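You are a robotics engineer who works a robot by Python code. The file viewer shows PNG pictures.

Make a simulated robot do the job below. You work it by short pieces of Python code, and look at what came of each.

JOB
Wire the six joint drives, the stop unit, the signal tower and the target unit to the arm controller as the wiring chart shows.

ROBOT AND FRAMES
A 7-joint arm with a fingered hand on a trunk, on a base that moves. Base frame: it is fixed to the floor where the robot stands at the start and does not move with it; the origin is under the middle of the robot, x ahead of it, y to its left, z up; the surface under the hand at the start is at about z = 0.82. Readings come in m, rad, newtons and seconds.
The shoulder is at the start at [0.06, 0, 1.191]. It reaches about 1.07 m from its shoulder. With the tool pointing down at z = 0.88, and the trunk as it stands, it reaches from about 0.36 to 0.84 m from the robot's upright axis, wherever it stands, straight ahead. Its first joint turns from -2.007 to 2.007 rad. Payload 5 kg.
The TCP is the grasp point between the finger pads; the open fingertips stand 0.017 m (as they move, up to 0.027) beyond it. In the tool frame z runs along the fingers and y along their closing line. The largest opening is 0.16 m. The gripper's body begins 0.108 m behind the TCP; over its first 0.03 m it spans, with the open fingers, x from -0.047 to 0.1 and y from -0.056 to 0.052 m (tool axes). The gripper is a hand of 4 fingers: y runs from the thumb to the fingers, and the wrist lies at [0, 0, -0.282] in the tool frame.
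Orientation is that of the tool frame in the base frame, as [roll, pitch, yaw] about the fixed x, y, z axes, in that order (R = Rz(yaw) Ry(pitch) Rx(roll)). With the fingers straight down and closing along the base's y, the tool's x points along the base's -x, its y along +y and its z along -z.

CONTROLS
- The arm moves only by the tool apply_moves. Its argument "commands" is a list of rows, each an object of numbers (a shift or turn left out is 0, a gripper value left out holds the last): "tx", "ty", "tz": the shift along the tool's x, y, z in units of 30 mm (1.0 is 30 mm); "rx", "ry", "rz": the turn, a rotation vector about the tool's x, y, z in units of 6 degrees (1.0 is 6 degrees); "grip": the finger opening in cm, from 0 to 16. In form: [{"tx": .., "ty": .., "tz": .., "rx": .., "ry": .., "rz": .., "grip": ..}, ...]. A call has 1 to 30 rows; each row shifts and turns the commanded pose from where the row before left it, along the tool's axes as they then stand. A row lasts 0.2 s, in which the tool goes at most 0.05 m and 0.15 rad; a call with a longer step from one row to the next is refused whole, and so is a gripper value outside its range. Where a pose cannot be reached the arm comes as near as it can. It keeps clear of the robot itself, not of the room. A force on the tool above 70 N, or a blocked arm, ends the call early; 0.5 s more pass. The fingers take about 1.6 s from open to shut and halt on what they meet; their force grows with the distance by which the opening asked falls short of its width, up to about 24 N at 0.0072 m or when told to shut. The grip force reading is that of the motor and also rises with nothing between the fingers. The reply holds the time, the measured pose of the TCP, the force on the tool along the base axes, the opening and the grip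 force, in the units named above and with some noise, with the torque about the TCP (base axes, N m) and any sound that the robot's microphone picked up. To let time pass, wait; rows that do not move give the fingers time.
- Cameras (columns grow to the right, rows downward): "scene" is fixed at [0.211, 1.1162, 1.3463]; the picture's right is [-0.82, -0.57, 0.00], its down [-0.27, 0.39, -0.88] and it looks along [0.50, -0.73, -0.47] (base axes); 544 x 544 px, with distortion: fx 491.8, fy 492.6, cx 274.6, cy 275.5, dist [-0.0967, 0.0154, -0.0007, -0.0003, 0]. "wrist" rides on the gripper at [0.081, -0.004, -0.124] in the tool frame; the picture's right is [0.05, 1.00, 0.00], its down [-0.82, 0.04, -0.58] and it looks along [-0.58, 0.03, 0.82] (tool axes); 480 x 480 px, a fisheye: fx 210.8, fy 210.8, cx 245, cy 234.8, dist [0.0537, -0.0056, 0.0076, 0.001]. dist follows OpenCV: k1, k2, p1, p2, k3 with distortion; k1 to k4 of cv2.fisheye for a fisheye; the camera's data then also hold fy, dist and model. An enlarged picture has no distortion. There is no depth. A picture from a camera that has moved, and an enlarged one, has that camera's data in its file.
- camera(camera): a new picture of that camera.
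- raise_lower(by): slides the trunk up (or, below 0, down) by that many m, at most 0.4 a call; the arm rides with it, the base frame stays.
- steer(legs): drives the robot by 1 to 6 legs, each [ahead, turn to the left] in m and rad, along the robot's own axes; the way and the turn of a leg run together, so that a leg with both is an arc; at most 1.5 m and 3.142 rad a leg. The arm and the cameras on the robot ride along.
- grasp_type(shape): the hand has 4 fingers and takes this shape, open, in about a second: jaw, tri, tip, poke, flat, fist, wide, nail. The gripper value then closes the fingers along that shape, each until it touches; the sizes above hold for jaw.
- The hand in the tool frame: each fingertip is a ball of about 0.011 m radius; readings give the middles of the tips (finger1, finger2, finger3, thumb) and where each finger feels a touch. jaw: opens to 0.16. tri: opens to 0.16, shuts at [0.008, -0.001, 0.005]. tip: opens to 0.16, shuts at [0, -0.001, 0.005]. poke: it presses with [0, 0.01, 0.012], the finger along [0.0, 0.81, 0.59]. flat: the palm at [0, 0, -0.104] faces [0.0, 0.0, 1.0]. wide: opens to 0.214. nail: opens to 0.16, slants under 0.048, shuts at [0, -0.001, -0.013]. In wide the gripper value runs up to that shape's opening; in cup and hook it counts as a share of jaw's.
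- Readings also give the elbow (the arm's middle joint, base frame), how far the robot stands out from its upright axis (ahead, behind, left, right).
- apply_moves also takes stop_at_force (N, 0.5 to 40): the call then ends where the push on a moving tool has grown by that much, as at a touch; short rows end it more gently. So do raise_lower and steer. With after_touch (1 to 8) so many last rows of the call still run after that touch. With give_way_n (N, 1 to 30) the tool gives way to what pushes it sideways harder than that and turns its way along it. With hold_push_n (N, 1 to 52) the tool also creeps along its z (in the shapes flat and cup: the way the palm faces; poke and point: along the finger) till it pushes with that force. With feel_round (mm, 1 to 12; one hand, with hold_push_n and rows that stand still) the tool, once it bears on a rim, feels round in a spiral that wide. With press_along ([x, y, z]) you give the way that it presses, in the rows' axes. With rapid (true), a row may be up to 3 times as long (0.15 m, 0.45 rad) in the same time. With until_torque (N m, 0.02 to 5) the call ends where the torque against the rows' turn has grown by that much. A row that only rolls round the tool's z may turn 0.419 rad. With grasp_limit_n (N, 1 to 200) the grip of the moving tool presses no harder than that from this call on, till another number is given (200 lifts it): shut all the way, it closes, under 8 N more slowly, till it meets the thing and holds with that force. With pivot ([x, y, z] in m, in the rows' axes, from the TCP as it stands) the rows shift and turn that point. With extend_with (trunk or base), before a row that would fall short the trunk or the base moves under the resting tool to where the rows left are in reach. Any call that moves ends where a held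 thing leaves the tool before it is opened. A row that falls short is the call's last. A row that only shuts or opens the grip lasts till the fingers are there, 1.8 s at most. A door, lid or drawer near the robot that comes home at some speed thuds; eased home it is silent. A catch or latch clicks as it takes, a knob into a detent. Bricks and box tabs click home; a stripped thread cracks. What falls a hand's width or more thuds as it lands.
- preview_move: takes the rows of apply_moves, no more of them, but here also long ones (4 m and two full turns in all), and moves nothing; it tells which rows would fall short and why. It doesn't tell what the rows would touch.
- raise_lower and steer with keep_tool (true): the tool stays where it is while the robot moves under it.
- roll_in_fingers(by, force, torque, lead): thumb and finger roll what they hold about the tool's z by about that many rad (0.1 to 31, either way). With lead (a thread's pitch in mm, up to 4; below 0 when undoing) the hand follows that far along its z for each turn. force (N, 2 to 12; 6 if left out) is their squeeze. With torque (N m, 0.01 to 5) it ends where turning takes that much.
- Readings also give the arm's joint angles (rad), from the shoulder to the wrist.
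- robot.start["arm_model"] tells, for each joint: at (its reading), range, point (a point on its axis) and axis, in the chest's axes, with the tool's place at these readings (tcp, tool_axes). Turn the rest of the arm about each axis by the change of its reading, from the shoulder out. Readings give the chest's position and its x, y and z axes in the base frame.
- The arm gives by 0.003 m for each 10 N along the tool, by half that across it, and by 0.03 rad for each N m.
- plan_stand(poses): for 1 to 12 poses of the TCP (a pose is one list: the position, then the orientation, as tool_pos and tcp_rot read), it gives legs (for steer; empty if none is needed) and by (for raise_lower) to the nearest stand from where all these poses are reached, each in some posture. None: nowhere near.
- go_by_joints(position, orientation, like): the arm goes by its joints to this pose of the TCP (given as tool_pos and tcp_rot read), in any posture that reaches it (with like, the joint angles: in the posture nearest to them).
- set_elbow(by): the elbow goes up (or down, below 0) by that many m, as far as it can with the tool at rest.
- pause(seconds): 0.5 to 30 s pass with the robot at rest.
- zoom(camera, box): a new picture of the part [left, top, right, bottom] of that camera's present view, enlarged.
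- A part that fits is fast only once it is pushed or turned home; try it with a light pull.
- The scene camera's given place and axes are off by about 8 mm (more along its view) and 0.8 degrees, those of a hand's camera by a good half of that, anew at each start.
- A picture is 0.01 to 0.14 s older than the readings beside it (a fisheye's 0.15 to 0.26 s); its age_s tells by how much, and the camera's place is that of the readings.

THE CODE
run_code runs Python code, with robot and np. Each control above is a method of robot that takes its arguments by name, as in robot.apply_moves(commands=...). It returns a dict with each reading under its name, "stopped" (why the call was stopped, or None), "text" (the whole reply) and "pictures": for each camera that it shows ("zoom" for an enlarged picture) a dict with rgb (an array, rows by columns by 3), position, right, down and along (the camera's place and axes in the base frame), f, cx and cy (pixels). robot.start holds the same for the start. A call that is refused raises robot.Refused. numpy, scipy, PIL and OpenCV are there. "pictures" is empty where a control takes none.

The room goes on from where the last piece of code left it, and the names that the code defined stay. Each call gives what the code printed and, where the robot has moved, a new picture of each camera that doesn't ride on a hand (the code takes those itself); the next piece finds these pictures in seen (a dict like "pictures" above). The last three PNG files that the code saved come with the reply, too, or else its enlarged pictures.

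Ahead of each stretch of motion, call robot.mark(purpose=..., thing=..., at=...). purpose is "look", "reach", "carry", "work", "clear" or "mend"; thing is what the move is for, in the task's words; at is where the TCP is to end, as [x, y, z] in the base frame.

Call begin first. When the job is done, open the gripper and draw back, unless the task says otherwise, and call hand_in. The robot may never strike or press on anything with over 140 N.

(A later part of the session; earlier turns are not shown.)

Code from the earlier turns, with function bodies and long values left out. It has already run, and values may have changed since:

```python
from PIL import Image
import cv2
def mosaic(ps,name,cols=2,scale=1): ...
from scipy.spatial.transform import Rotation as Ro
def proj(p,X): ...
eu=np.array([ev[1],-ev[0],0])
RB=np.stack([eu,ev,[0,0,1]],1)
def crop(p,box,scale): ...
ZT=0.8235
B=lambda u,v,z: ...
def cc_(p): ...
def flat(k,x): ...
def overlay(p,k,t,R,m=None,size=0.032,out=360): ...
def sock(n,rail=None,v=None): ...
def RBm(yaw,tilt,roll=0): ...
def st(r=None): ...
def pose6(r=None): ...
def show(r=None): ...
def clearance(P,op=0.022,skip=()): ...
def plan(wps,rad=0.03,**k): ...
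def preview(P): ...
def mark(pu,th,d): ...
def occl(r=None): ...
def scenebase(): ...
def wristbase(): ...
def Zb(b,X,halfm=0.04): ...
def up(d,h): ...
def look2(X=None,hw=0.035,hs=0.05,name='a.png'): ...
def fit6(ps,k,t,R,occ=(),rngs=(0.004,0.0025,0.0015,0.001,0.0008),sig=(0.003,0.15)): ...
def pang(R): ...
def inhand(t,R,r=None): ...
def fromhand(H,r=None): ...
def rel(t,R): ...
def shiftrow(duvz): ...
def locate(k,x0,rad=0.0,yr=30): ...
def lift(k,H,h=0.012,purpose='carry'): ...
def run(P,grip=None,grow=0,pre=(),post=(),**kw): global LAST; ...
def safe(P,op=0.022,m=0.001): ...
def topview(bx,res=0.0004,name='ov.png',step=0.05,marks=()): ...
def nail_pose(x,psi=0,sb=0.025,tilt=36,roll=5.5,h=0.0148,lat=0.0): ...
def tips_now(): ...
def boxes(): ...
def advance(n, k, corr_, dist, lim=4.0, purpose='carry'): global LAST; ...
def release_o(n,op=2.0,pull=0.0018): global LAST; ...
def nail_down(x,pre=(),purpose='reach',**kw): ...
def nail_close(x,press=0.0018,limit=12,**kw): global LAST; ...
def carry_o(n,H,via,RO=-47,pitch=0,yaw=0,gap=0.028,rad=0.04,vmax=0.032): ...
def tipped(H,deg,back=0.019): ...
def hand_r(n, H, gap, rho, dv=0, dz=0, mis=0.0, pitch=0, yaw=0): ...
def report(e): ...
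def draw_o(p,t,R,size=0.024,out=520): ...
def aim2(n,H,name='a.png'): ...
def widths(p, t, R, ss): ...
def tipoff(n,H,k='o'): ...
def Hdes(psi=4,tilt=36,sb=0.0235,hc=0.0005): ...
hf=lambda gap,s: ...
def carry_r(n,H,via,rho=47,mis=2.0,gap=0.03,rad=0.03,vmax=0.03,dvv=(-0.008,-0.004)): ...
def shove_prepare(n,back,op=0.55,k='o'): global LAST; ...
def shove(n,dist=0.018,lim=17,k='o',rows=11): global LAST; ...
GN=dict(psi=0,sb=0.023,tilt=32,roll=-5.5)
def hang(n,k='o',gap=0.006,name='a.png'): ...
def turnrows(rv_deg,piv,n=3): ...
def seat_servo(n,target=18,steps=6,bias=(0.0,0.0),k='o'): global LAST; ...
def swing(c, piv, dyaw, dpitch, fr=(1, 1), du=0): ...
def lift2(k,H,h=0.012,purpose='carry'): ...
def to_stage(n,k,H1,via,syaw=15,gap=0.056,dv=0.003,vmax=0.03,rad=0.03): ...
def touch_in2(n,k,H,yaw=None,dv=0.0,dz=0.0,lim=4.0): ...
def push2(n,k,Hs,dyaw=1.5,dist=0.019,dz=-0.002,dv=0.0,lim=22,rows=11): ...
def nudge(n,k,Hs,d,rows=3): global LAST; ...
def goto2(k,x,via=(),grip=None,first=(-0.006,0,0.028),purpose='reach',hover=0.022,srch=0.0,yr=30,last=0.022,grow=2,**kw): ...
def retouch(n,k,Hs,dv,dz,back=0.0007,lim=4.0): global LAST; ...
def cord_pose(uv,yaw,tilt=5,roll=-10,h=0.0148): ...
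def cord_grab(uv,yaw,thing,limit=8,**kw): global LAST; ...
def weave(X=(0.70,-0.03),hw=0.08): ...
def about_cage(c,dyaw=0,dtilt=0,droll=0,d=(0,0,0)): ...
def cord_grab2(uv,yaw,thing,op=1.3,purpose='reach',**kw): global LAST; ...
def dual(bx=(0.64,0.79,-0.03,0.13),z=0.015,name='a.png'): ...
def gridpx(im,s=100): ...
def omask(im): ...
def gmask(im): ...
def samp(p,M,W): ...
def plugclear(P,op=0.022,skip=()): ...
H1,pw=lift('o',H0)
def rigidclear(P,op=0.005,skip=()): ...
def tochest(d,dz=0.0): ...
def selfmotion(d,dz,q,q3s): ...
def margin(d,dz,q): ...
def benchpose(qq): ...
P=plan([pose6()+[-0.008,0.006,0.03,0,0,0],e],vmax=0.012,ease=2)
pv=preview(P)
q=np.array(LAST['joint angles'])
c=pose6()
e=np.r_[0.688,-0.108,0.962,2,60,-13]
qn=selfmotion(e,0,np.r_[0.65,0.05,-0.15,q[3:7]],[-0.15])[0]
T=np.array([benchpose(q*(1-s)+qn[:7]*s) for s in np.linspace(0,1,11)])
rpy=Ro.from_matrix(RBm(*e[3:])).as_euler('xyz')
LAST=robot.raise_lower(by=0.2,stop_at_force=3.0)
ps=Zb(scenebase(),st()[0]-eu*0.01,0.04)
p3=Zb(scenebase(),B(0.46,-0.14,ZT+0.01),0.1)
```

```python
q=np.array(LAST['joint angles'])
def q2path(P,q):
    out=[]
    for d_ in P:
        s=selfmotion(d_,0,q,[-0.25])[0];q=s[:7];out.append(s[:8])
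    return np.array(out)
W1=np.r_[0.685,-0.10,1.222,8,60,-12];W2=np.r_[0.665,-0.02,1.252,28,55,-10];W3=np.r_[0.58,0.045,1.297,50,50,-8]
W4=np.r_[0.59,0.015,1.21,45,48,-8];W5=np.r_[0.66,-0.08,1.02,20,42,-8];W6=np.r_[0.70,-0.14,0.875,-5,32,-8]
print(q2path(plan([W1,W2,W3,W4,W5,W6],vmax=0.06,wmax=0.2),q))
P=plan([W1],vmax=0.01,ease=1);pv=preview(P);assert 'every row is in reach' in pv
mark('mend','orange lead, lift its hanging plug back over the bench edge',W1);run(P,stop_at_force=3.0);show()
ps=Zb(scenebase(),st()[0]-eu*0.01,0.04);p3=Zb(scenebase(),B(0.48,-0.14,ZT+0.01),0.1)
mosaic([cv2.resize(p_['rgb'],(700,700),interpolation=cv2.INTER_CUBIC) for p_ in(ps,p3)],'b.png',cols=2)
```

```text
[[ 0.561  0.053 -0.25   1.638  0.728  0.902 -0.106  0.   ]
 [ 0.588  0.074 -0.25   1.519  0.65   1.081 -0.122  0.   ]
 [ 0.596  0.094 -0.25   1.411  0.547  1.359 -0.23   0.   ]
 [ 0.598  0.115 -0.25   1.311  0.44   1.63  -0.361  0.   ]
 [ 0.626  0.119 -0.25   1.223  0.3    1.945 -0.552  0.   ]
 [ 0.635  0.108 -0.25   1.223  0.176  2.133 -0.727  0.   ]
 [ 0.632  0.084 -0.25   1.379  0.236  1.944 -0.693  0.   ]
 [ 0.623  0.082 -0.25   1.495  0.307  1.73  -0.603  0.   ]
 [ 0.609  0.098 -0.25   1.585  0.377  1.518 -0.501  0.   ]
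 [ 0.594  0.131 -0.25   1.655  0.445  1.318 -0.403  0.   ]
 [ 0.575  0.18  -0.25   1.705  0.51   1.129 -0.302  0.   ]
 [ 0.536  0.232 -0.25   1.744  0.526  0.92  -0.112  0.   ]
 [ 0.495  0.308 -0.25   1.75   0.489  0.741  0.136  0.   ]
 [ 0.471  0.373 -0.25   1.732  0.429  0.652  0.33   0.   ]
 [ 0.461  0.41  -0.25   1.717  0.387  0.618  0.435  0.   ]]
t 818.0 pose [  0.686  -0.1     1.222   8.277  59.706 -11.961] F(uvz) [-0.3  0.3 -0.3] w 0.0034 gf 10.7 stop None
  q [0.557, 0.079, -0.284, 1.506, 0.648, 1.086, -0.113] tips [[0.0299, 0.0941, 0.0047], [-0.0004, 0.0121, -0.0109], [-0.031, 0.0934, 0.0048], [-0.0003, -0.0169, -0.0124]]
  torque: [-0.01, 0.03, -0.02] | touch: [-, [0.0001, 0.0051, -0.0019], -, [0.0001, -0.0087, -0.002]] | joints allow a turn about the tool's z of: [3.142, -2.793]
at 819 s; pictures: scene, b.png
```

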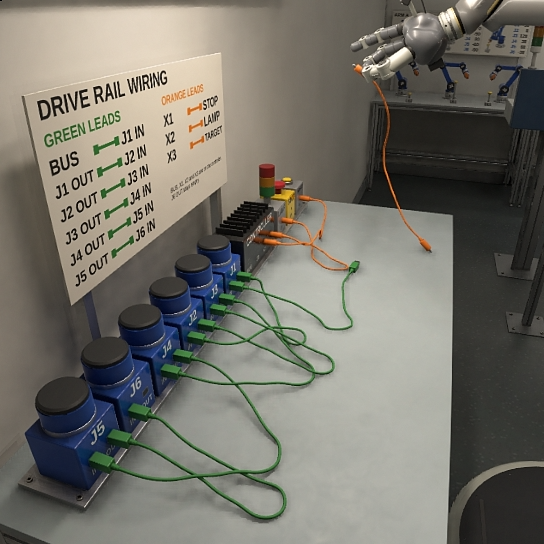

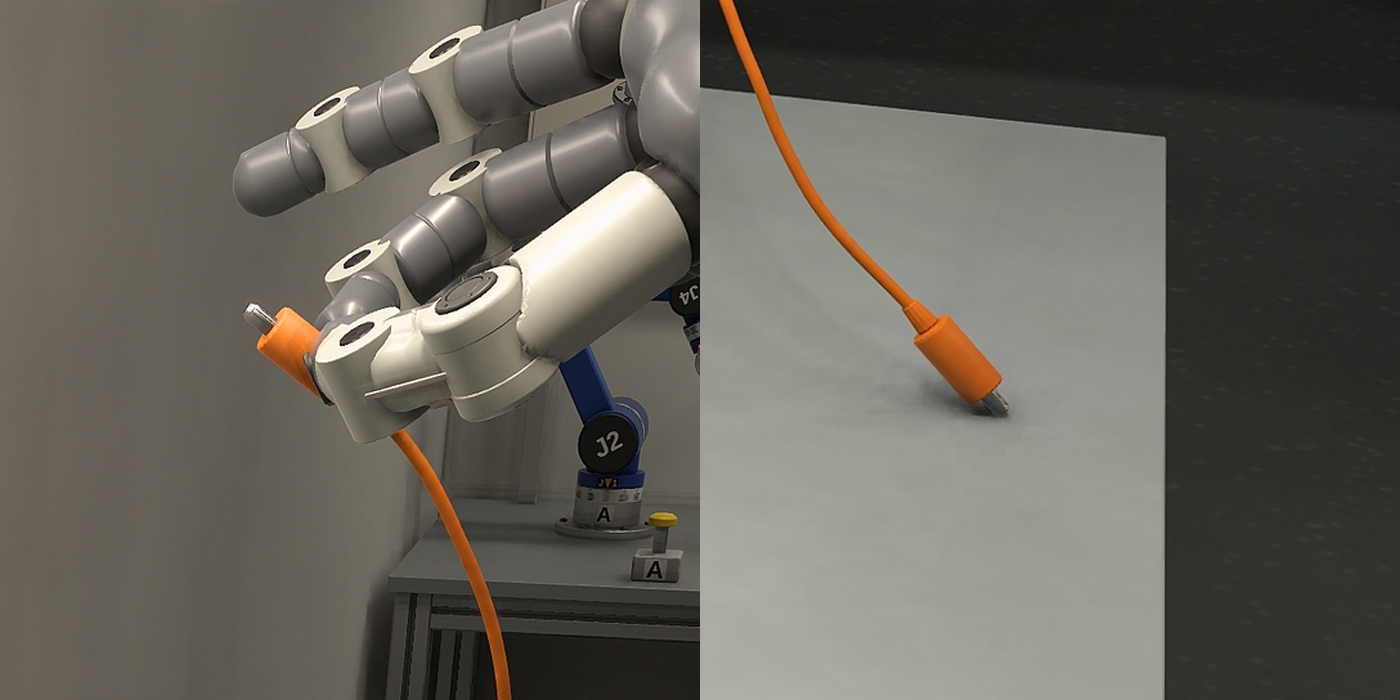

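```python
W2=np.r_[0.62,-0.07,1.268,25,55,-10];W3=np.r_[0.585,0.035,1.292,48,50,-8]
P=plan([W2,W3],vmax=0.012,wmax=0.05,ease=3,rad=0.05);pv=preview(P);assert 'every row is in reach' in pv;print(len(P),q2path(P[::3],q)[:,1])
mark('mend','orange lead, to lay its free plug in front of X1',W3);run(P,post=[{'tx':0}]);show()
ps=Zb(scenebase(),st()[0]-eu*0.01,0.05);p3=Zb(scenebase(),B(0.57,0.03,ZT+0.04),0.12)
mosaic([cv2.resize(p_['rgb'],(700,700),interpolation=cv2.INTER_CUBIC) for p_ in(ps,p3)],'b.png',cols=2)
```

```text
20 [0.085 0.087 0.1   0.115 0.12  0.125 0.13 ]
t 823.0 pose [ 0.585  0.037  1.293 48.082 50.279 -8.306] F(uvz) [-0.1  0.4 -0.5] w 0.0033 gf 11.0 stop None
  q [0.646, 0.12, -0.248, 1.164, 0.178, 2.166, -0.71] tips [[0.0299, 0.0941, 0.0047], [-0.0004, 0.0121, -0.0109], [-0.031, 0.0934, 0.0048], [-0.0003, -0.0169, -0.0124]]
  torque: [0.02, 0.0, -0.01] | touch: [-, [-0.0002, 0.0043, -0.0005], -, [0.0, -0.0088, -0.0027]] | joints allow a turn about the tool's z of: [3.84, -2.269]
at 825 s; pictures: scene, b.png
```

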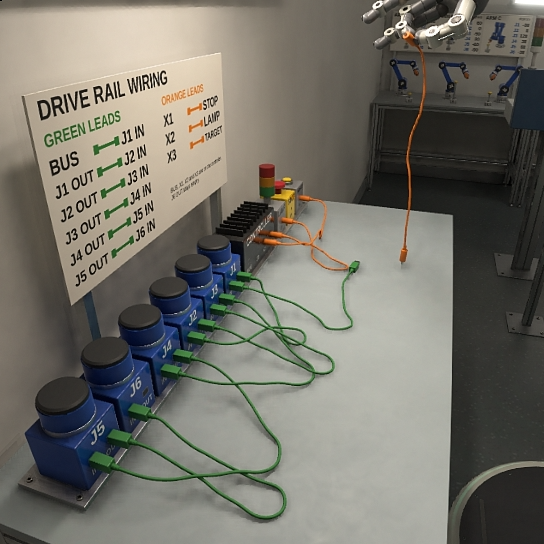

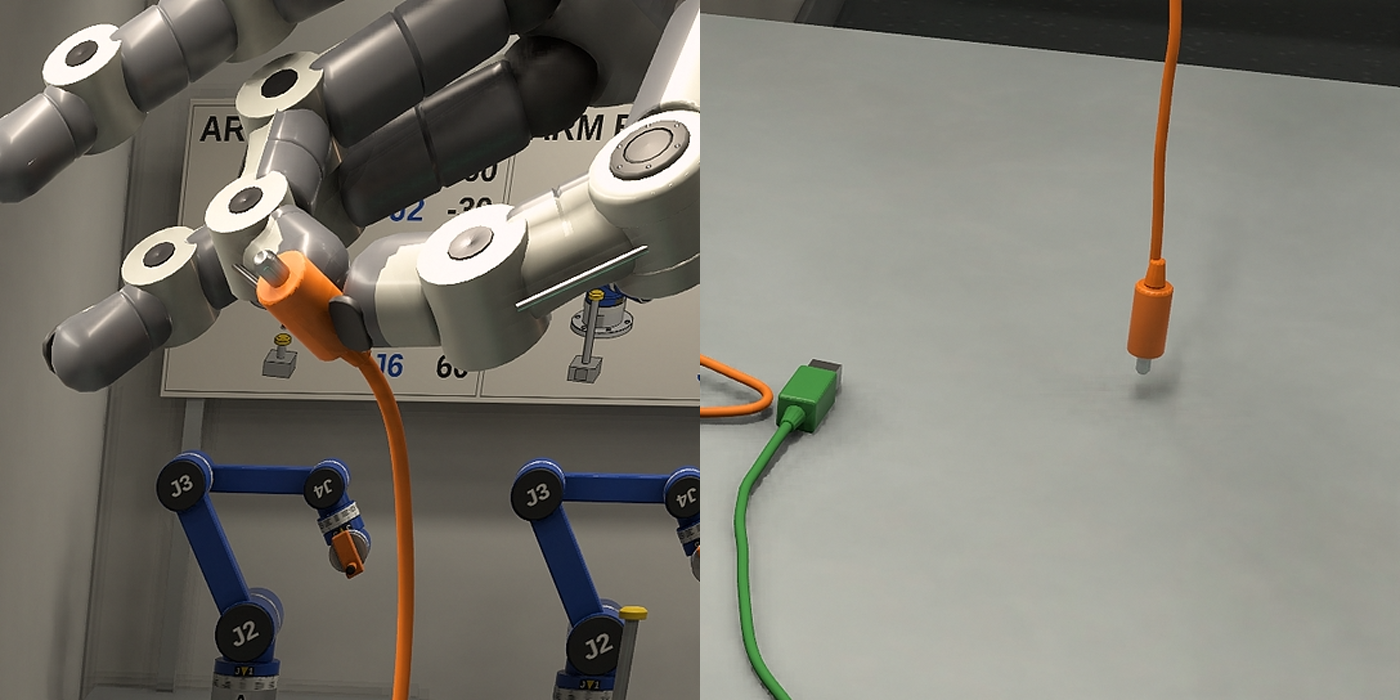

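```python
def refit(H,k='o',name='a.png',sig=(np.array([0.002,0.001,0.002]),np.array([0.01,0.25,0.06])),pitch=0):
    t,R=fromhand(H)
    if pitch:
        pv_=t-R[:,0]*0.017;R=R@Ro.from_euler('y',-pitch,degrees=True).as_matrix();t=pv_+R[:,0]*0.017
    pp=[Zb(wristbase(),t-R[:,0]*0.01,0.035),Zb(scenebase(),t-R[:,0]*0.01,0.035)]
    t2,R2,ms,sd=fit6(pp,k,t,R,occl(),rngs=(0.004,0.003,0.002,0.001),sig=sig)
    mosaic([overlay(p,k,t2,R2,m,size=0.032,out=650) for p,m in zip(pp,ms)],name,cols=2);Hn=inhand(t2,R2)
    print('H',Hn[0]*1e3,'axis',Hn[1][:,0],'tilt in hand %.1f'%np.degrees(np.arcsin(Hn[1][2,0])),[len(m['I']) for m in ms],np.degrees(sd[3:]));return Hn
Hp=refit(H1,pitch=12);print(H1[0]*1e3,np.degrees(np.arcsin(H1[1][2,0])))
for rho in(40,44,48):
  for pt in(0,-3):
    e=hand_r('STOP',Hp,0,rho,mis=-1,pitch=pt);print(rho,pt,e.round(3),clearance([e],0.005),rigidclear([e],0.005))
```

```text
H [14.007 -1.393  4.152] axis [0.944 0.02  0.329] tilt in hand 19.2 [30, 58] [0.602 0.51  0.7  ]
[15.288 -1.472  6.573] 31.480896133408667
40 0 [  0.844  -0.178   0.866   2.733  17.436 -39.968] {'plate': 0.0151, 'units': 0.0057, 'stopbtn': 0.0172, 'tgtbtn': 0.005, 'tower': -0.0259} {'LAMP': -0.0133}
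40 -3 [  0.844  -0.178   0.867   5.248  13.524 -39.882] {'plate': 0.0164, 'units': 0.0039, 'stopbtn': 0.0151, 'tgtbtn': 0.0039, 'tower': -0.0277} {'LAMP': -0.0129}
44 0 [  0.844  -0.178   0.866   2.913  17.167 -43.963] {'table': 0.0154, 'plate': 0.0127, 'units': 0.0057, 'stopbtn': 0.0172, 'tgtbtn': 0.0098, 'tower': -0.0204} {'LAMP': -0.014}
44 -3 [  0.844  -0.178   0.867   5.804  13.004 -43.853] {'table': 0.0169, 'plate': 0.014, 'units': 0.0038, 'stopbtn': 0.0151, 'tgtbtn': 0.0087, 'tower': -0.0202} {'LAMP': -0.0143}
48 0 [  0.844  -0.178   0.866   3.134  16.859 -47.957] {'table': 0.0101, 'plate': 0.0104, 'units': 0.0057, 'stopbtn': 0.0162, 'tgtbtn': 0.015, 'tower': -0.0134} {'LAMP': -0.0149}
48 -3 [  0.844  -0.178   0.867   6.455  12.388 -47.819] {'table': 0.0117, 'plate': 0.0117, 'units': 0.0038, 'stopbtn': 0.0144, 'tgtbtn': 0.014, 'tower': -0.0132} {'LAMP': -0.0153}
at 827 s; pictures: a.png
```

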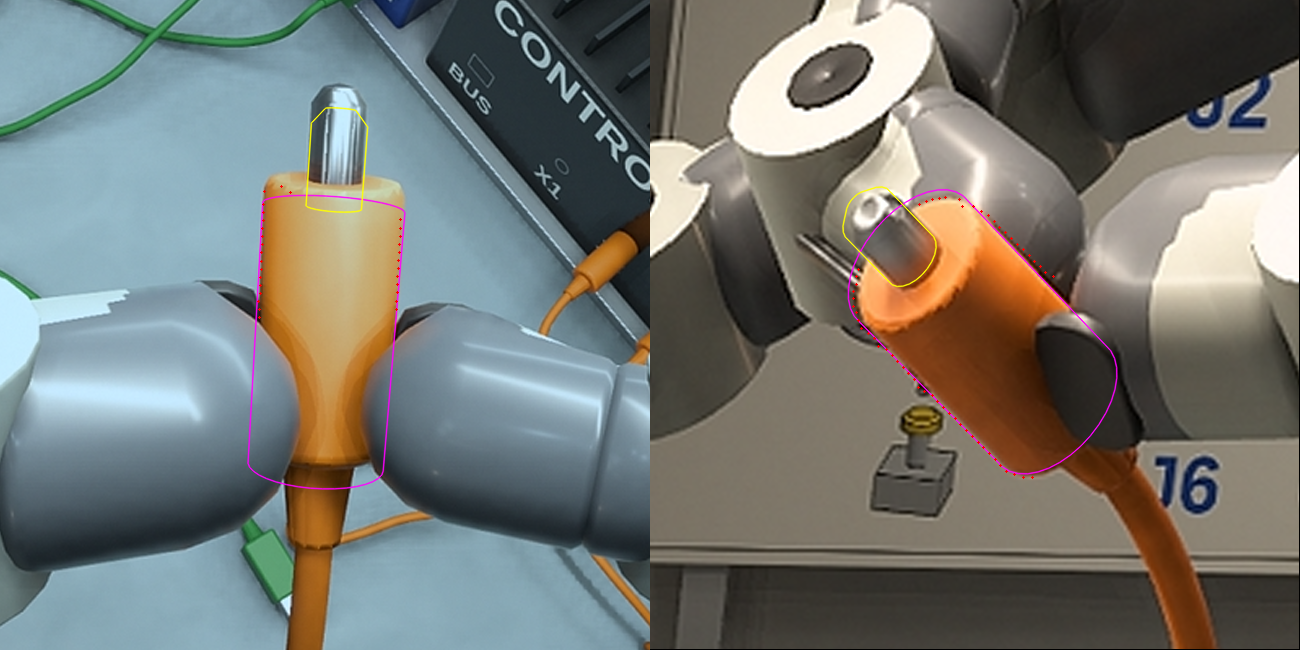

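```python
q=np.array(LAST['joint angles'])
gR=nail_pose((0.742,-0.18,0),psi=0,sb=0.023,tilt=33,roll=-6.5);print(gR)
W=[np.r_[0.583,0.02,1.272,48,50,-8],np.r_[0.585,-0.06,1.205,48,48,-8],np.r_[0.60,-0.15,1.07,35,42,-8],np.r_[0.655,-0.19,0.94,12,36,-7],up(gR,0.035)+[-0.006,0,0,0,0,0],up(gR,0.012)]
P=safe(plan(W,vmax=0.024,wmax=0.08,ease=3,rad=0.05),0.005);print(q2path(P[::4],q)[:,1])
mark('mend','orange lead, lay it down for a new grip',gR);run(P,post=[{'tx':0}] if len(P)<30 else []);show()
topview((0.42,0.88,-0.34,0.16),res=0.0005,name='ov.png')
```

```text
[ 0.726 -0.183  0.825  0.    33.    -6.5  ]
rows 27 {'table': -0.0031}
Traceback (most recent call last):
  File "code302", line 4, in <module>
    P=safe(plan(W,vmax=0.024,wmax=0.08,ease=3,rad=0.05),0.005);print(q2path(P[::4],q)[:,1])
  File "code70", line 14, in safe
    cl=clearance(P,op);print('rows',len(P),cl);assert min([1]+[v for q,v in cl.items() if q!='table'])>m and cl.get('table',1)>-0.003
                                                      ^^^^^^^^^^^^^^^^^^^^^^^^^^^^^^^^^^^^^^^^^^^^^^^^^^^^^^^^^^^^^^^^^^^^^^^^^^^^^^^
AssertionError
at 827 s; pictures: none, as the robot has not moved
```

```python
gR=nail_pose((0.742,-0.18,0),psi=0,sb=0.023,tilt=31,roll=-12)
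W=[np.r_[0.583,0.02,1.272,48,50,-8],np.r_[0.585,-0.06,1.205,48,48,-8],np.r_[0.60,-0.15,1.07,35,42,-9],np.r_[0.655,-0.19,0.94,12,36,-10],up(gR,0.035)+[-0.006,0,0,0,0,0],up(gR,0.005)]
P=safe(plan(W,vmax=0.024,wmax=0.08,ease=3,rad=0.05),0.005);print(q2path(P[::4],q)[:,1])
mark('mend','orange lead, lay it down for a new grip',gR);run(P,post=[{'tx':0}] if len(P)<30 else []);show()
topview((0.42,0.88,-0.34,0.16),res=0.0005,name='ov.png')
```

```text
rows 27 {'table': 0.0018}
[0.126 0.201 0.271 0.304 0.326 0.403 0.539]
t 833.0 pose [  0.723  -0.186   0.831  -0.094  30.986 -11.878] F(uvz) [-0.1 -0.3  0.5] w 0.0029 gf 10.4 stop None
  q [0.321, 0.609, -0.515, 1.604, 0.712, 0.681, 0.051] tips [[0.0303, 0.0934, 0.0058], [-0.0004, 0.0121, -0.0109], [-0.031, 0.0934, 0.0048], [-0.0003, -0.0169, -0.0124]]
  torque: [-0.05, 0.01, 0.0] | touch: [-, [-0.0007, 0.0052, -0.001], -, [0.001, -0.0096, -0.0009]] | joints allow a turn about the tool's z of: [3.316, -4.363]
at 833 s; pictures: scene, ov.png
```

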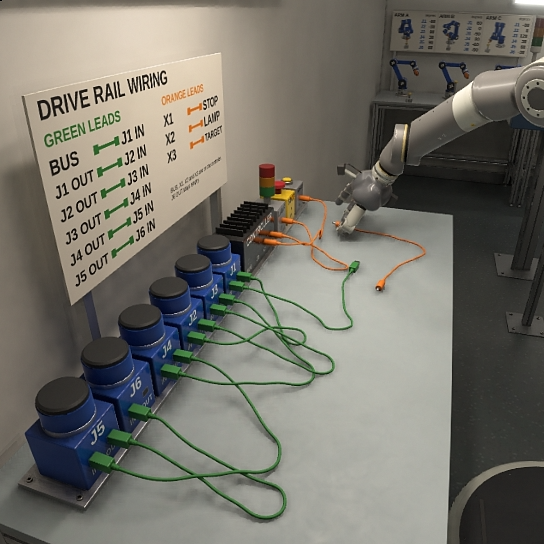

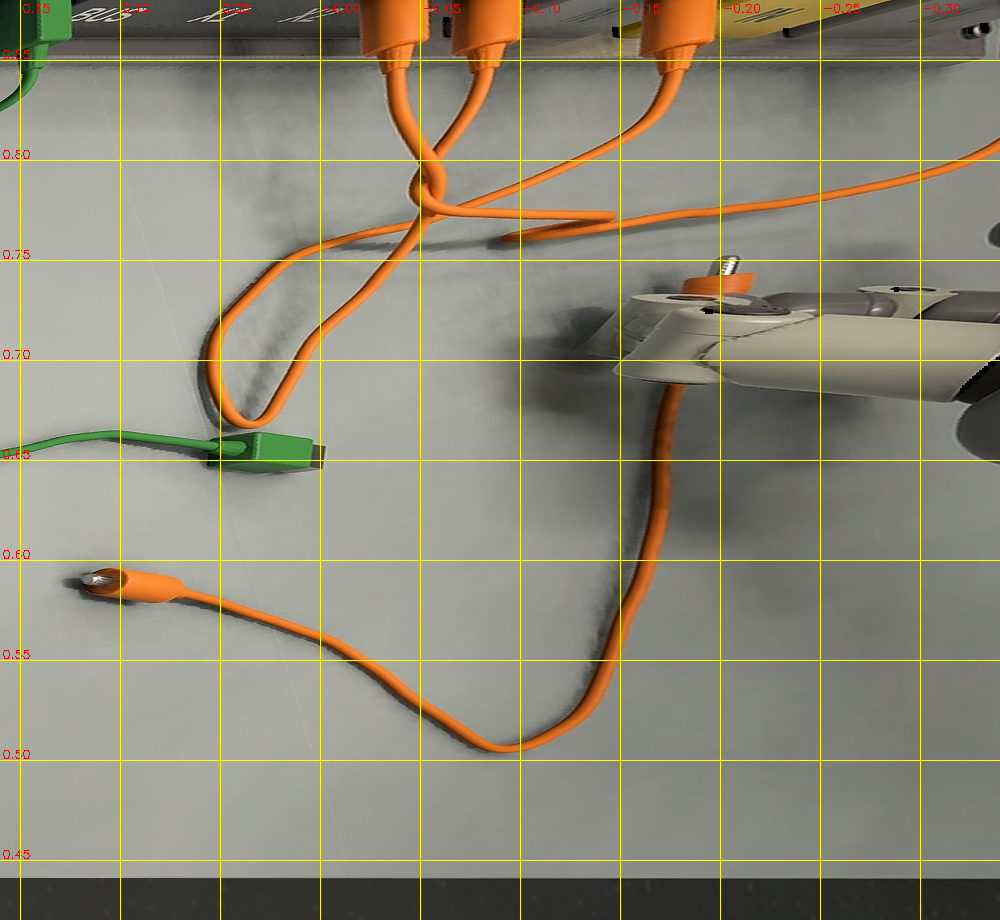

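```python
mark('mend','orange lead plug for STOP, new grip',pose6())
LAST=robot.apply_moves(commands=[shiftrow([0,0,-0.002]),{'grip':2.2},{'tx':0}]);show()
t,R=fromhand(Hp);x0=np.r_[(RB.T@t)[:2],pang(R)[0]];print(x0)
xa,p=locate('o',x0,rad=0.005,yr=15);rel(*flat('o',xa))
look2(X=B(xa[0]-0.02,xa[1],ZT+0.008),hw=0.035,hs=0.04,name='b.png')
```

```text
t 834.7 pose [  0.722  -0.185   0.828  -0.094  30.986 -11.878] F(uvz) [ 0.2 -0.9 -0.4] w 0.0217 gf 0.1 stop None
  q [0.323, 0.611, -0.511, 1.606, 0.717, 0.677, 0.047] tips [[0.0297, 0.1243, -0.0147], [-0.0005, 0.0217, -0.0111], [-0.0303, 0.1247, -0.0147], [0.0001, -0.0241, -0.0135]]
  mean force: [-0.11, 0.18, -0.17] | torque: [0.0, -0.01, 0.01] | joints allow a turn about the tool's z of: [3.316, -4.363]
[ 0.736 -0.183  1.235]
search [ 0.74  -0.185 -1.765] 0.99
plug [ 0.74  -0.186 -2.77 ] rms 1.08 n 89
  finger [-23.  -19.6  15.3] thumb [-25.8  25.7   8.2] psi -2.7
at 835 s; pictures: scene, b.png
```

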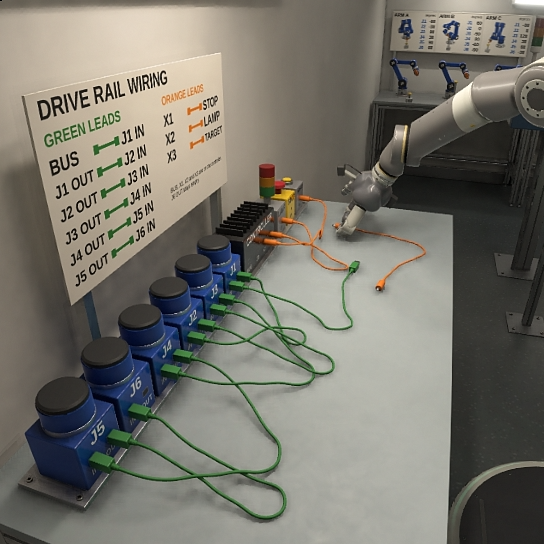

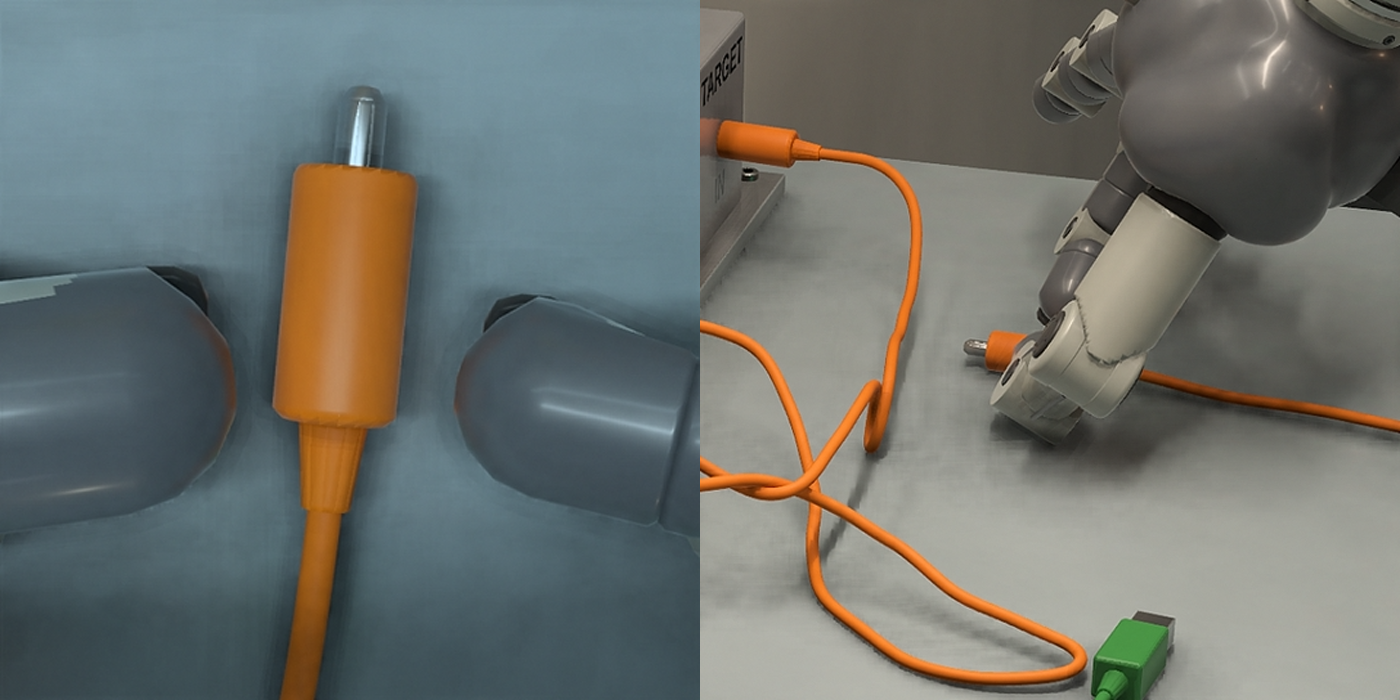

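```python
GN2=dict(GN,tilt=33.5,roll=-5.8)
xa=nail_down(xa,purpose='mend',**GN2)
xa,H0=nail_close(xa,**GN2)
H1,pw=lift('o',H0);show()
look2(hw=0.035,hs=0.03,name='b.png')
for rho in(46,48):
    e=hand_r('STOP',H1,0,rho,mis=-1);print(rho,e.round(3),clearance([e],0.005),rigidclear([e],0.005))
```

```text
dz 0.3 [None, None, None, [-0.0076, -0.0251, -0.0024]] [0.017 0.015]
plug [ 0.74  -0.187 -2.803] rms 1.22 n 88
  finger [-22.7 -22.9  10. ] thumb [-23.4  22.7   7.4] psi 0.1
  xy error [ 0.4 -0.7]
plug [ 0.739 -0.188 -3.543] rms 1.21 n 51
  finger [-20.9 -13.4   8.3] thumb [-23.1  16.9   7.6] psi -0.6
  w 0.0054 gf 12.2 F [ 0.  -0.5  3.7] [None, [0.0007, 0.005, -0.0039], [-0.0346, 0.1164, -0.0021], [0.0, -0.0092, -0.0049]]
  normals down: finger 45 thumb 27 w 0.0048 gf 5.5
  finger [-21.3 -12.7   8.3] thumb [-23.3  17.6   7.6] psi -0.2
t 839.4 pose [ 0.724 -0.19   0.837 -2.792 33.44  -6.014] F(uvz) [ 0.  -0.2 -0.2] w 0.0048 gf 5.5 stop None
  q [0.384, 0.616, -0.485, 1.569, 0.747, 0.77, 0.045] tips [[0.0301, 0.1043, 0.001], [0.0002, 0.0121, -0.0108], [-0.0302, 0.1032, 0.0012], [0.0001, -0.0181, -0.0141]]
  torque: [-0.02, -0.02, 0.0] | touch: [-, [-0.0007, 0.0056, -0.0044], -, [-0.0003, -0.0081, -0.006]] | joints allow a turn about the tool's z of: [3.316, -4.189]
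46 [  0.843  -0.179   0.865   1.69   32.19  -45.988] {'table': 0.0079, 'plate': 0.0128, 'units': 0.0102, 'tgtbtn': 0.0181, 'tower': 0.0134} {'LAMP': 0.0001}
48 [  0.843  -0.179   0.865   1.756  32.099 -47.987] {'table': 0.0055, 'plate': 0.012, 'units': 0.0102, 'tower': 0.0142} {'LAMP': 0.0011}
at 839 s; pictures: scene, b.png
```

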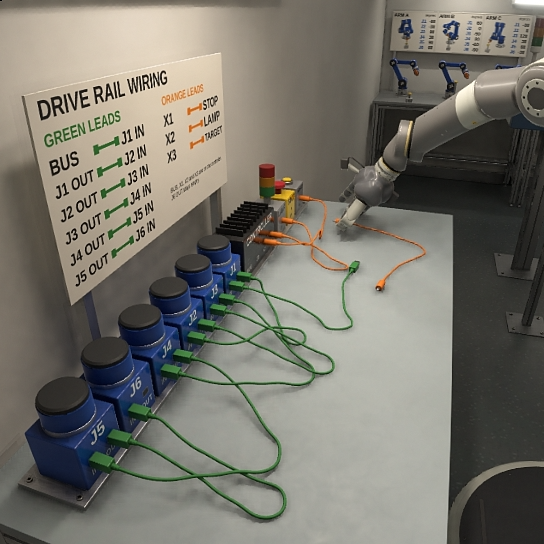

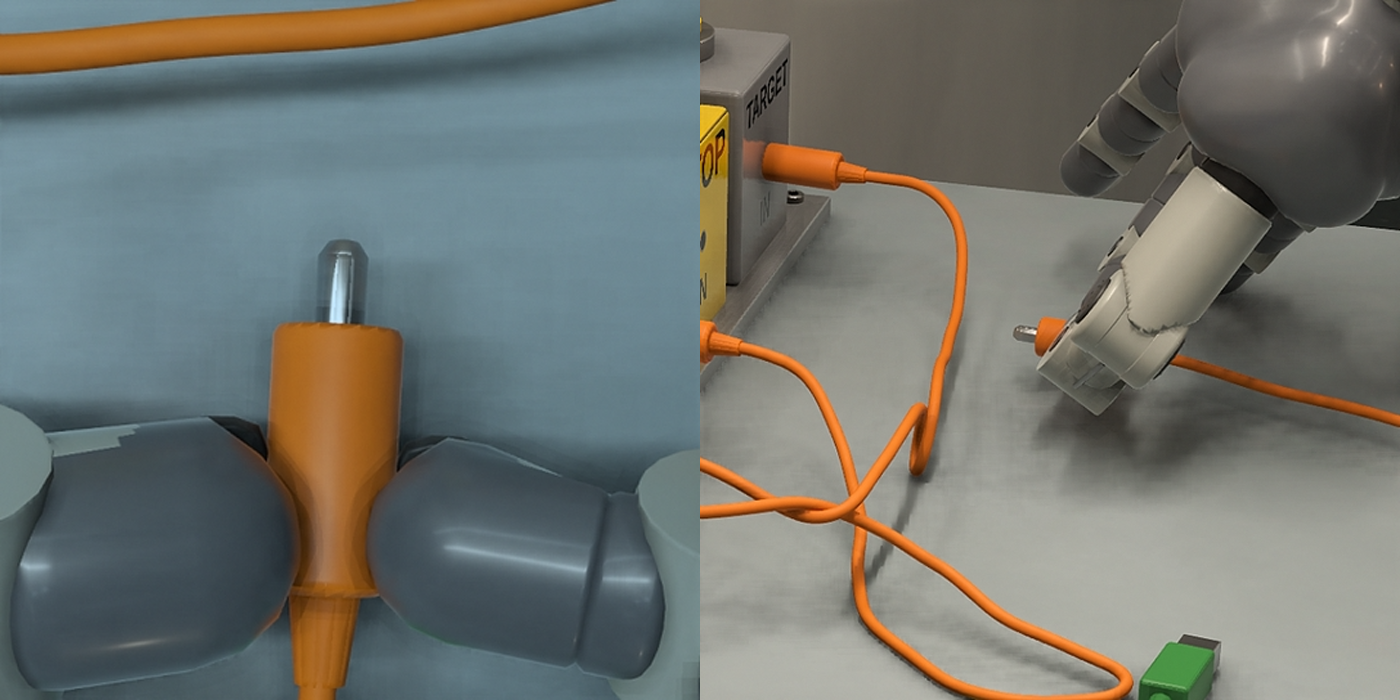

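```python
n='STOP';q=np.array(LAST['joint angles']);d=hand_r(n,H1,0.03,47,mis=-1);print(d)
via=[np.r_[0.735,-0.193,0.872,-2,33,-18],np.r_[0.775,-0.195,0.897,0,32.5,-36]]
Pt=plan(via+[up(d,0.03)+[-0.008,-0.014,0,-2,0,6],d],rad=0.03,vmax=0.02,wmax=0.11);print(q2path(Pt[::2],q))
H2,tip=carry_r(n,H1,via,rho=47,mis=-1,gap=0.03,vmax=0.02,dvv=(-0.008,-0.014))
```

```text
[  0.813  -0.179   0.866   1.722  32.145 -46.987]
[[ 0.536  0.568 -0.25   1.575  0.555  0.651  0.207  0.   ]
 [ 0.47   0.521 -0.25   1.599  0.367  0.497  0.394  0.   ]
 [ 0.387  0.52  -0.25   1.602 -0.035  0.33   0.788  0.   ]
 [ 0.314  0.575 -0.25   1.556 -0.693  0.29   1.411  0.   ]
 [ 0.265  0.625 -0.25   1.591 -1.34   0.278  2.031  0.   ]]
[  0.843  -0.179   0.865   1.722  32.145 -46.987] {'table': 0.0067, 'plate': 0.0124, 'units': 0.0102, 'tgtbtn': 0.0194, 'tower': 0.0138} i1 [ 0.873 -0.234  0.942] lens [ 0.842 -0.068  0.963] PIP [ 0.821 -0.111  0.018]
rows 10 {'table': 0.0051}
t 841.9 pose [  0.814  -0.179   0.865   1.417  32.113 -46.725] F(uvz) [ 0.5 -0.2 -0.2] w 0.0034 gf 10.5 stop None
  q [-0.12, 0.78, -0.813, 1.599, 0.614, 0.106, 0.431] tips [[0.0299, 0.0923, 0.0048], [0.0002, 0.0121, -0.0108], [-0.03, 0.0928, 0.0063], [-0.0002, -0.0162, -0.013]]
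  mean force: [0.19, 0.4, 0.04] | torque: [-0.01, -0.02, 0.01] | touch: [-, [0.0011, 0.0052, -0.0028], -, [0.0013, -0.0092, -0.0039]] | joints allow a turn about the tool's z of: [3.316, -5.061]
socket [(0.97, array([-0.7,  0.3, -0.6])), (0.96, array([-0.1, -0.1,  0.1]))] 
 tip [-20.1  -0.4  -1. ] moved [-0.4 -0.1 -1. ] ang [ -0.1  -1.  -40.1] was [  0.3  -0.8 -40.3] sd [0.1 0.1 0.3] [0.7 1.1 0.6] [48, 38]
at 842 s; pictures: scene, a.png
```

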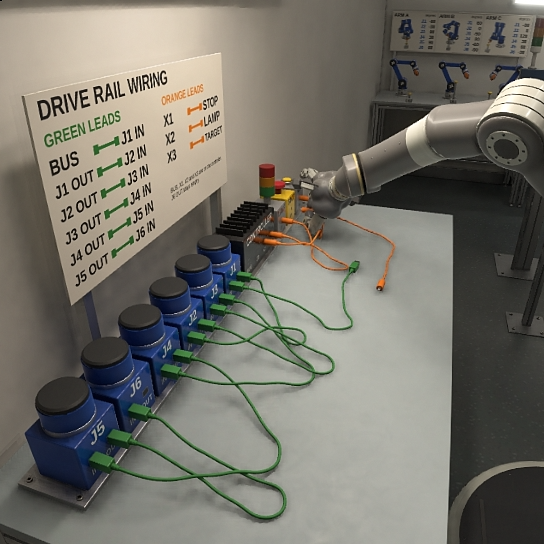

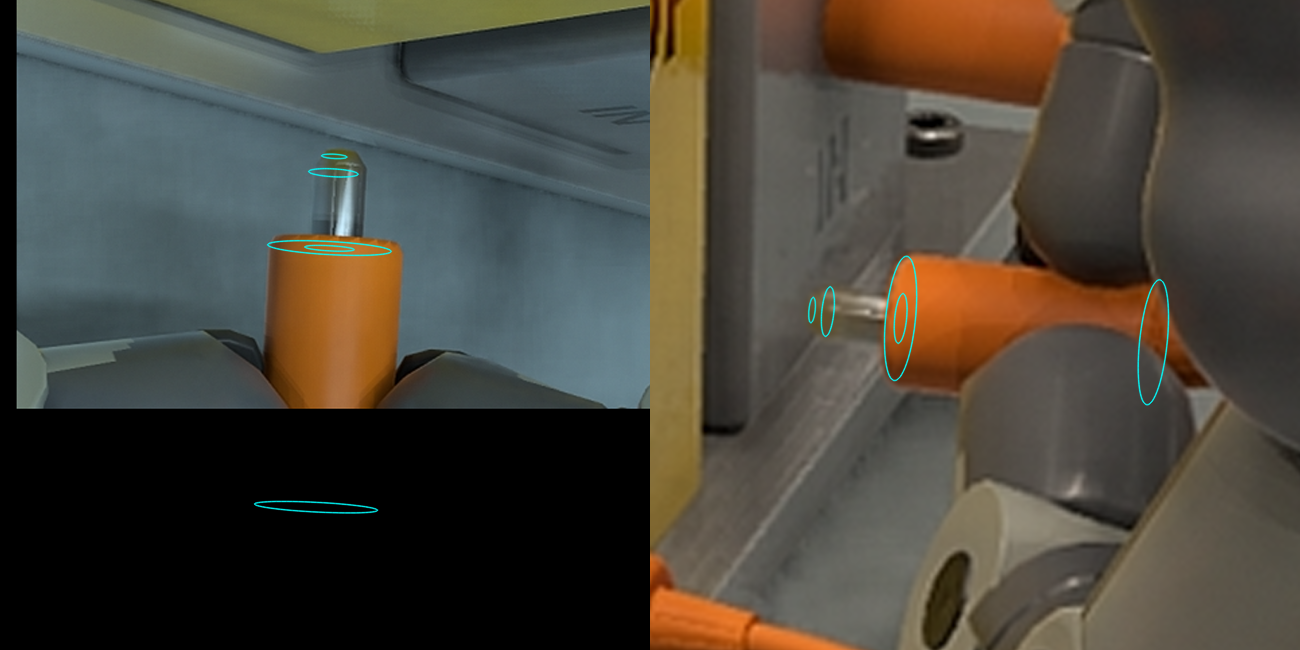

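```python
Hq=refit(H2,sig=(np.array([0.002,0.001,0.002]),np.array([0.01,0.2,0.06])));print(tipoff(n,Hq),pang(fromhand(Hq)[1]))
ps=Zb(scenebase(),B(0.80,-0.11,ZT+0.035),0.06);Image.fromarray(ps['rgb']).resize((800,800),Image.BICUBIC).save('c.png')
```

```text
H [12.717 -1.225  9.629] axis [0.812 0.009 0.583] tilt in hand 35.7 [51, 38] [0.571 1.444 0.428]
[-19.3  -3.1  -2.4] [ -1.507  -2.074 -40.099]
at 842 s; pictures: a.png, c.png
```

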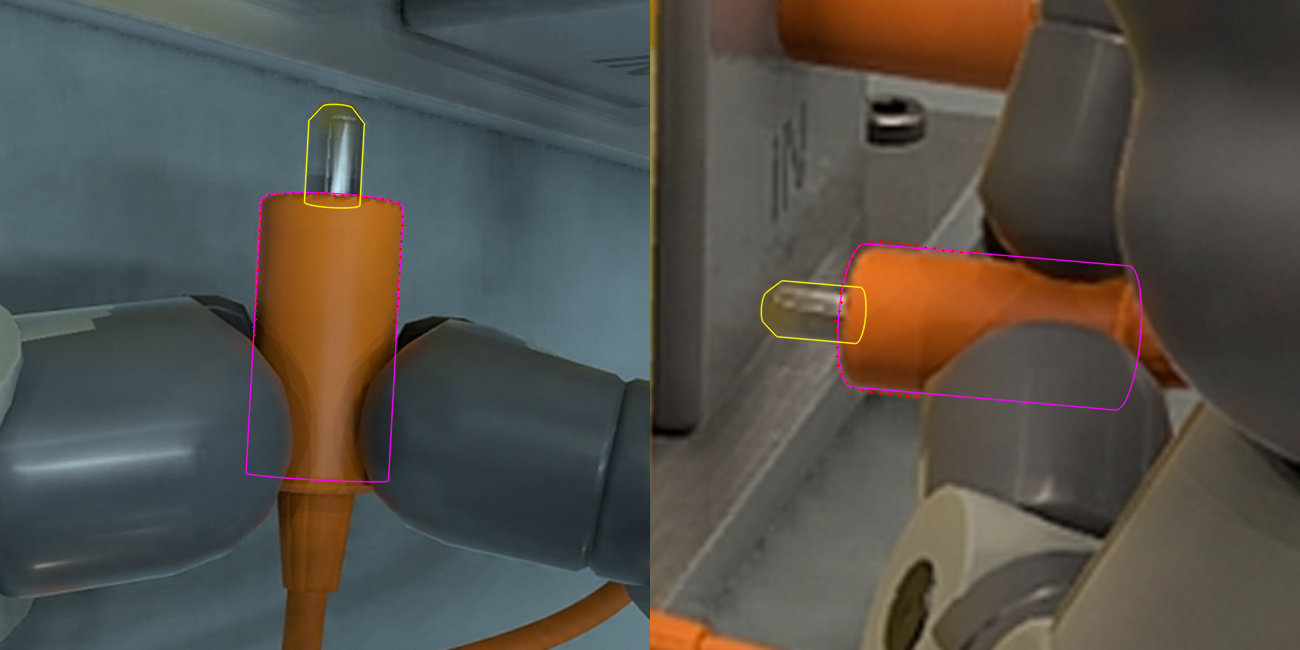

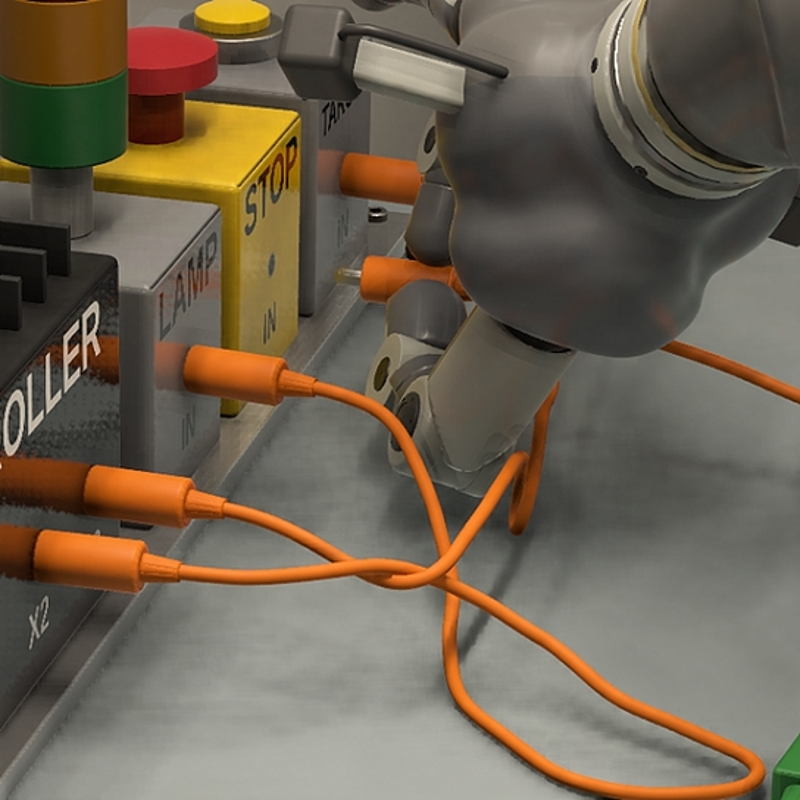

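```python
c=pose6();mark('carry','orange lead plug to STOP',c+[0.02,0.0,0.0004,0,0,0])
LAST=robot.apply_moves(commands=[shiftrow([0.004,0,0.0002]),shiftrow([0.0055,0,0.0002]),shiftrow([0.004,0,0]),shiftrow([0.0025,0,0]),{'tx':0},{'tx':0}],stop_at_force=4);show()
def pinview(n,hm=0.012,name='b.png'):
    out=[];ims=[]
    for b in(wristbase(),scenebase()):
        p=Zb(b,sock(n),0.02);pc=cc_(p);c_=proj(pc,sock(n)-eu*0.005)[0];h=hm*pc['f']/((sock(n)-pc['position'])@pc['along'])
        q_=crop(pc,[c_[0]-h,c_[1]-h,c_[0]+h,c_[1]+h],700/(2*h));out.append(q_);im=q_['rgb'].copy()
        for L in np.arange(0,0.016,0.002):
            x_=proj(q_,sock(n)-eu*L)[0];cv2.circle(im,(int(round(x_[0])),int(round(x_[1]))),2,(0,255,255),-1)
        o=proj(q_,sock(n))[0];print('socket px',o.round(0),'per mm: u',(proj(q_,sock(n)+RB[:,0]*1e-3)[0]-o).round(1),'v',(proj(q_,sock(n)+RB[:,1]*1e-3)[0]-o).round(1),'z',(proj(q_,sock(n)+RB[:,2]*1e-3)[0]-o).round(1))
        ims.append(im)
    mosaic(ims,name);return out
PV=pinview(n)
```

```text
t 843.3 pose [  0.83   -0.179   0.866   1.283  32.276 -46.556] F(uvz) [-1.1  0.5  0.5] w 0.0034 gf 10.6 stop None
  q [-0.126, 0.824, -0.838, 1.539, 0.613, 0.152, 0.445] tips [[0.0299, 0.0923, 0.0048], [0.0002, 0.0121, -0.0108], [-0.0291, 0.0939, 0.0049], [-0.0002, -0.0162, -0.013]]
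  mean force: [-0.57, -0.41, -0.36] | torque: [0.0, -0.02, 0.04] | touch: [-, [0.0013, 0.0052, -0.0034], -, [0.0008, -0.0088, -0.004]] | joints allow a turn about the tool's z of: [3.142, -5.061]
socket px [359. 204.] per mm: u [  1.8 -29.3] v [-19.7  -5.4] z [21.6 -2.4]
socket px [210. 335.] per mm: u [-28.   -3.1] v [-8.1 10.2] z [  0.3 -27.5]
at 843 s; pictures: scene, b.png
```

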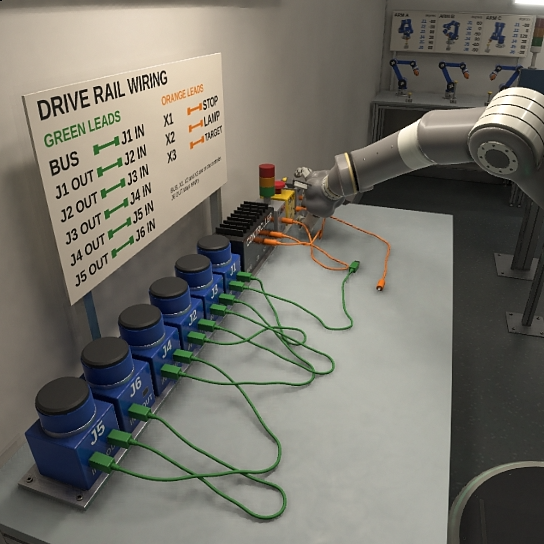

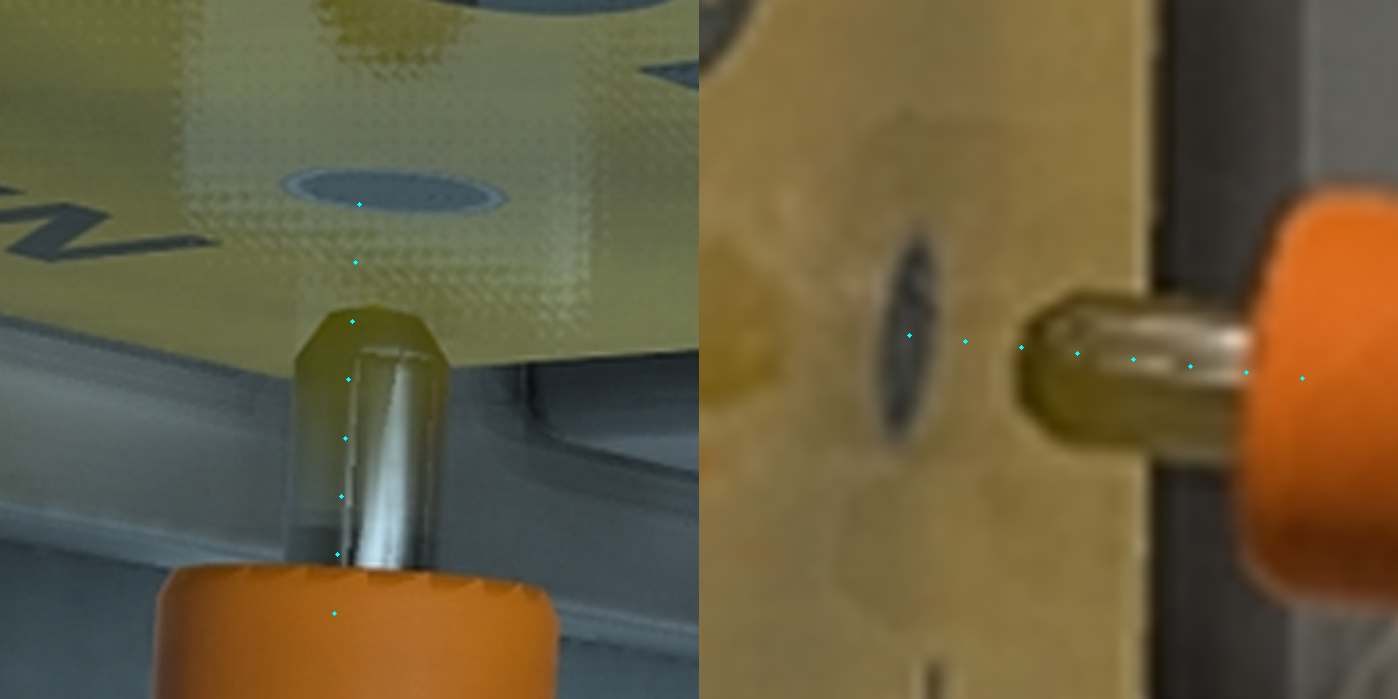

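```python
advance(n,'o',(0.0,0.0006),0.004)
PV=pinview(n,hm=0.016)
```

```text
went 7.4 mm
t 845.5 pose [  0.837  -0.179   0.868   1.633  32.081 -46.676] F(uvz) [ 0.7  1.  -1.5] w 0.001 gf 24.1 stop stopped in row 8: the force on the tool changed by as much as was asked; the commanded pose now lies on the row's line, as far along as the tool got
  q [-0.122, 0.838, -0.843, 1.513, 0.609, 0.171, 0.447] tips [[0.0296, 0.0935, 0.0039], [0.0006, 0.0107, -0.0104], [-0.0302, 0.0947, 0.0039], [-0.0002, -0.0162, -0.013]]
  torque: [-0.04, 0.04, 0.1] | touch: [-, [0.0002, 0.005, -0.001], -, [0.0007, -0.0083, -0.0009]] | joints allow a turn about the tool's z of: [3.142, -4.887] | stopped in row 8: the force on the tool changed by as much as was asked; the commanded pose now lies on the row's line, as far along as the tool got
socket px [357. 240.] per mm: u [  1.4 -22. ] v [-15.   -3.3] z [16. -1.]
socket px [245. 338.] per mm: u [-21.   -2.3] v [-6.1  7.6] z [  0.2 -20.6]
at 845 s; pictures: scene, b.png
```

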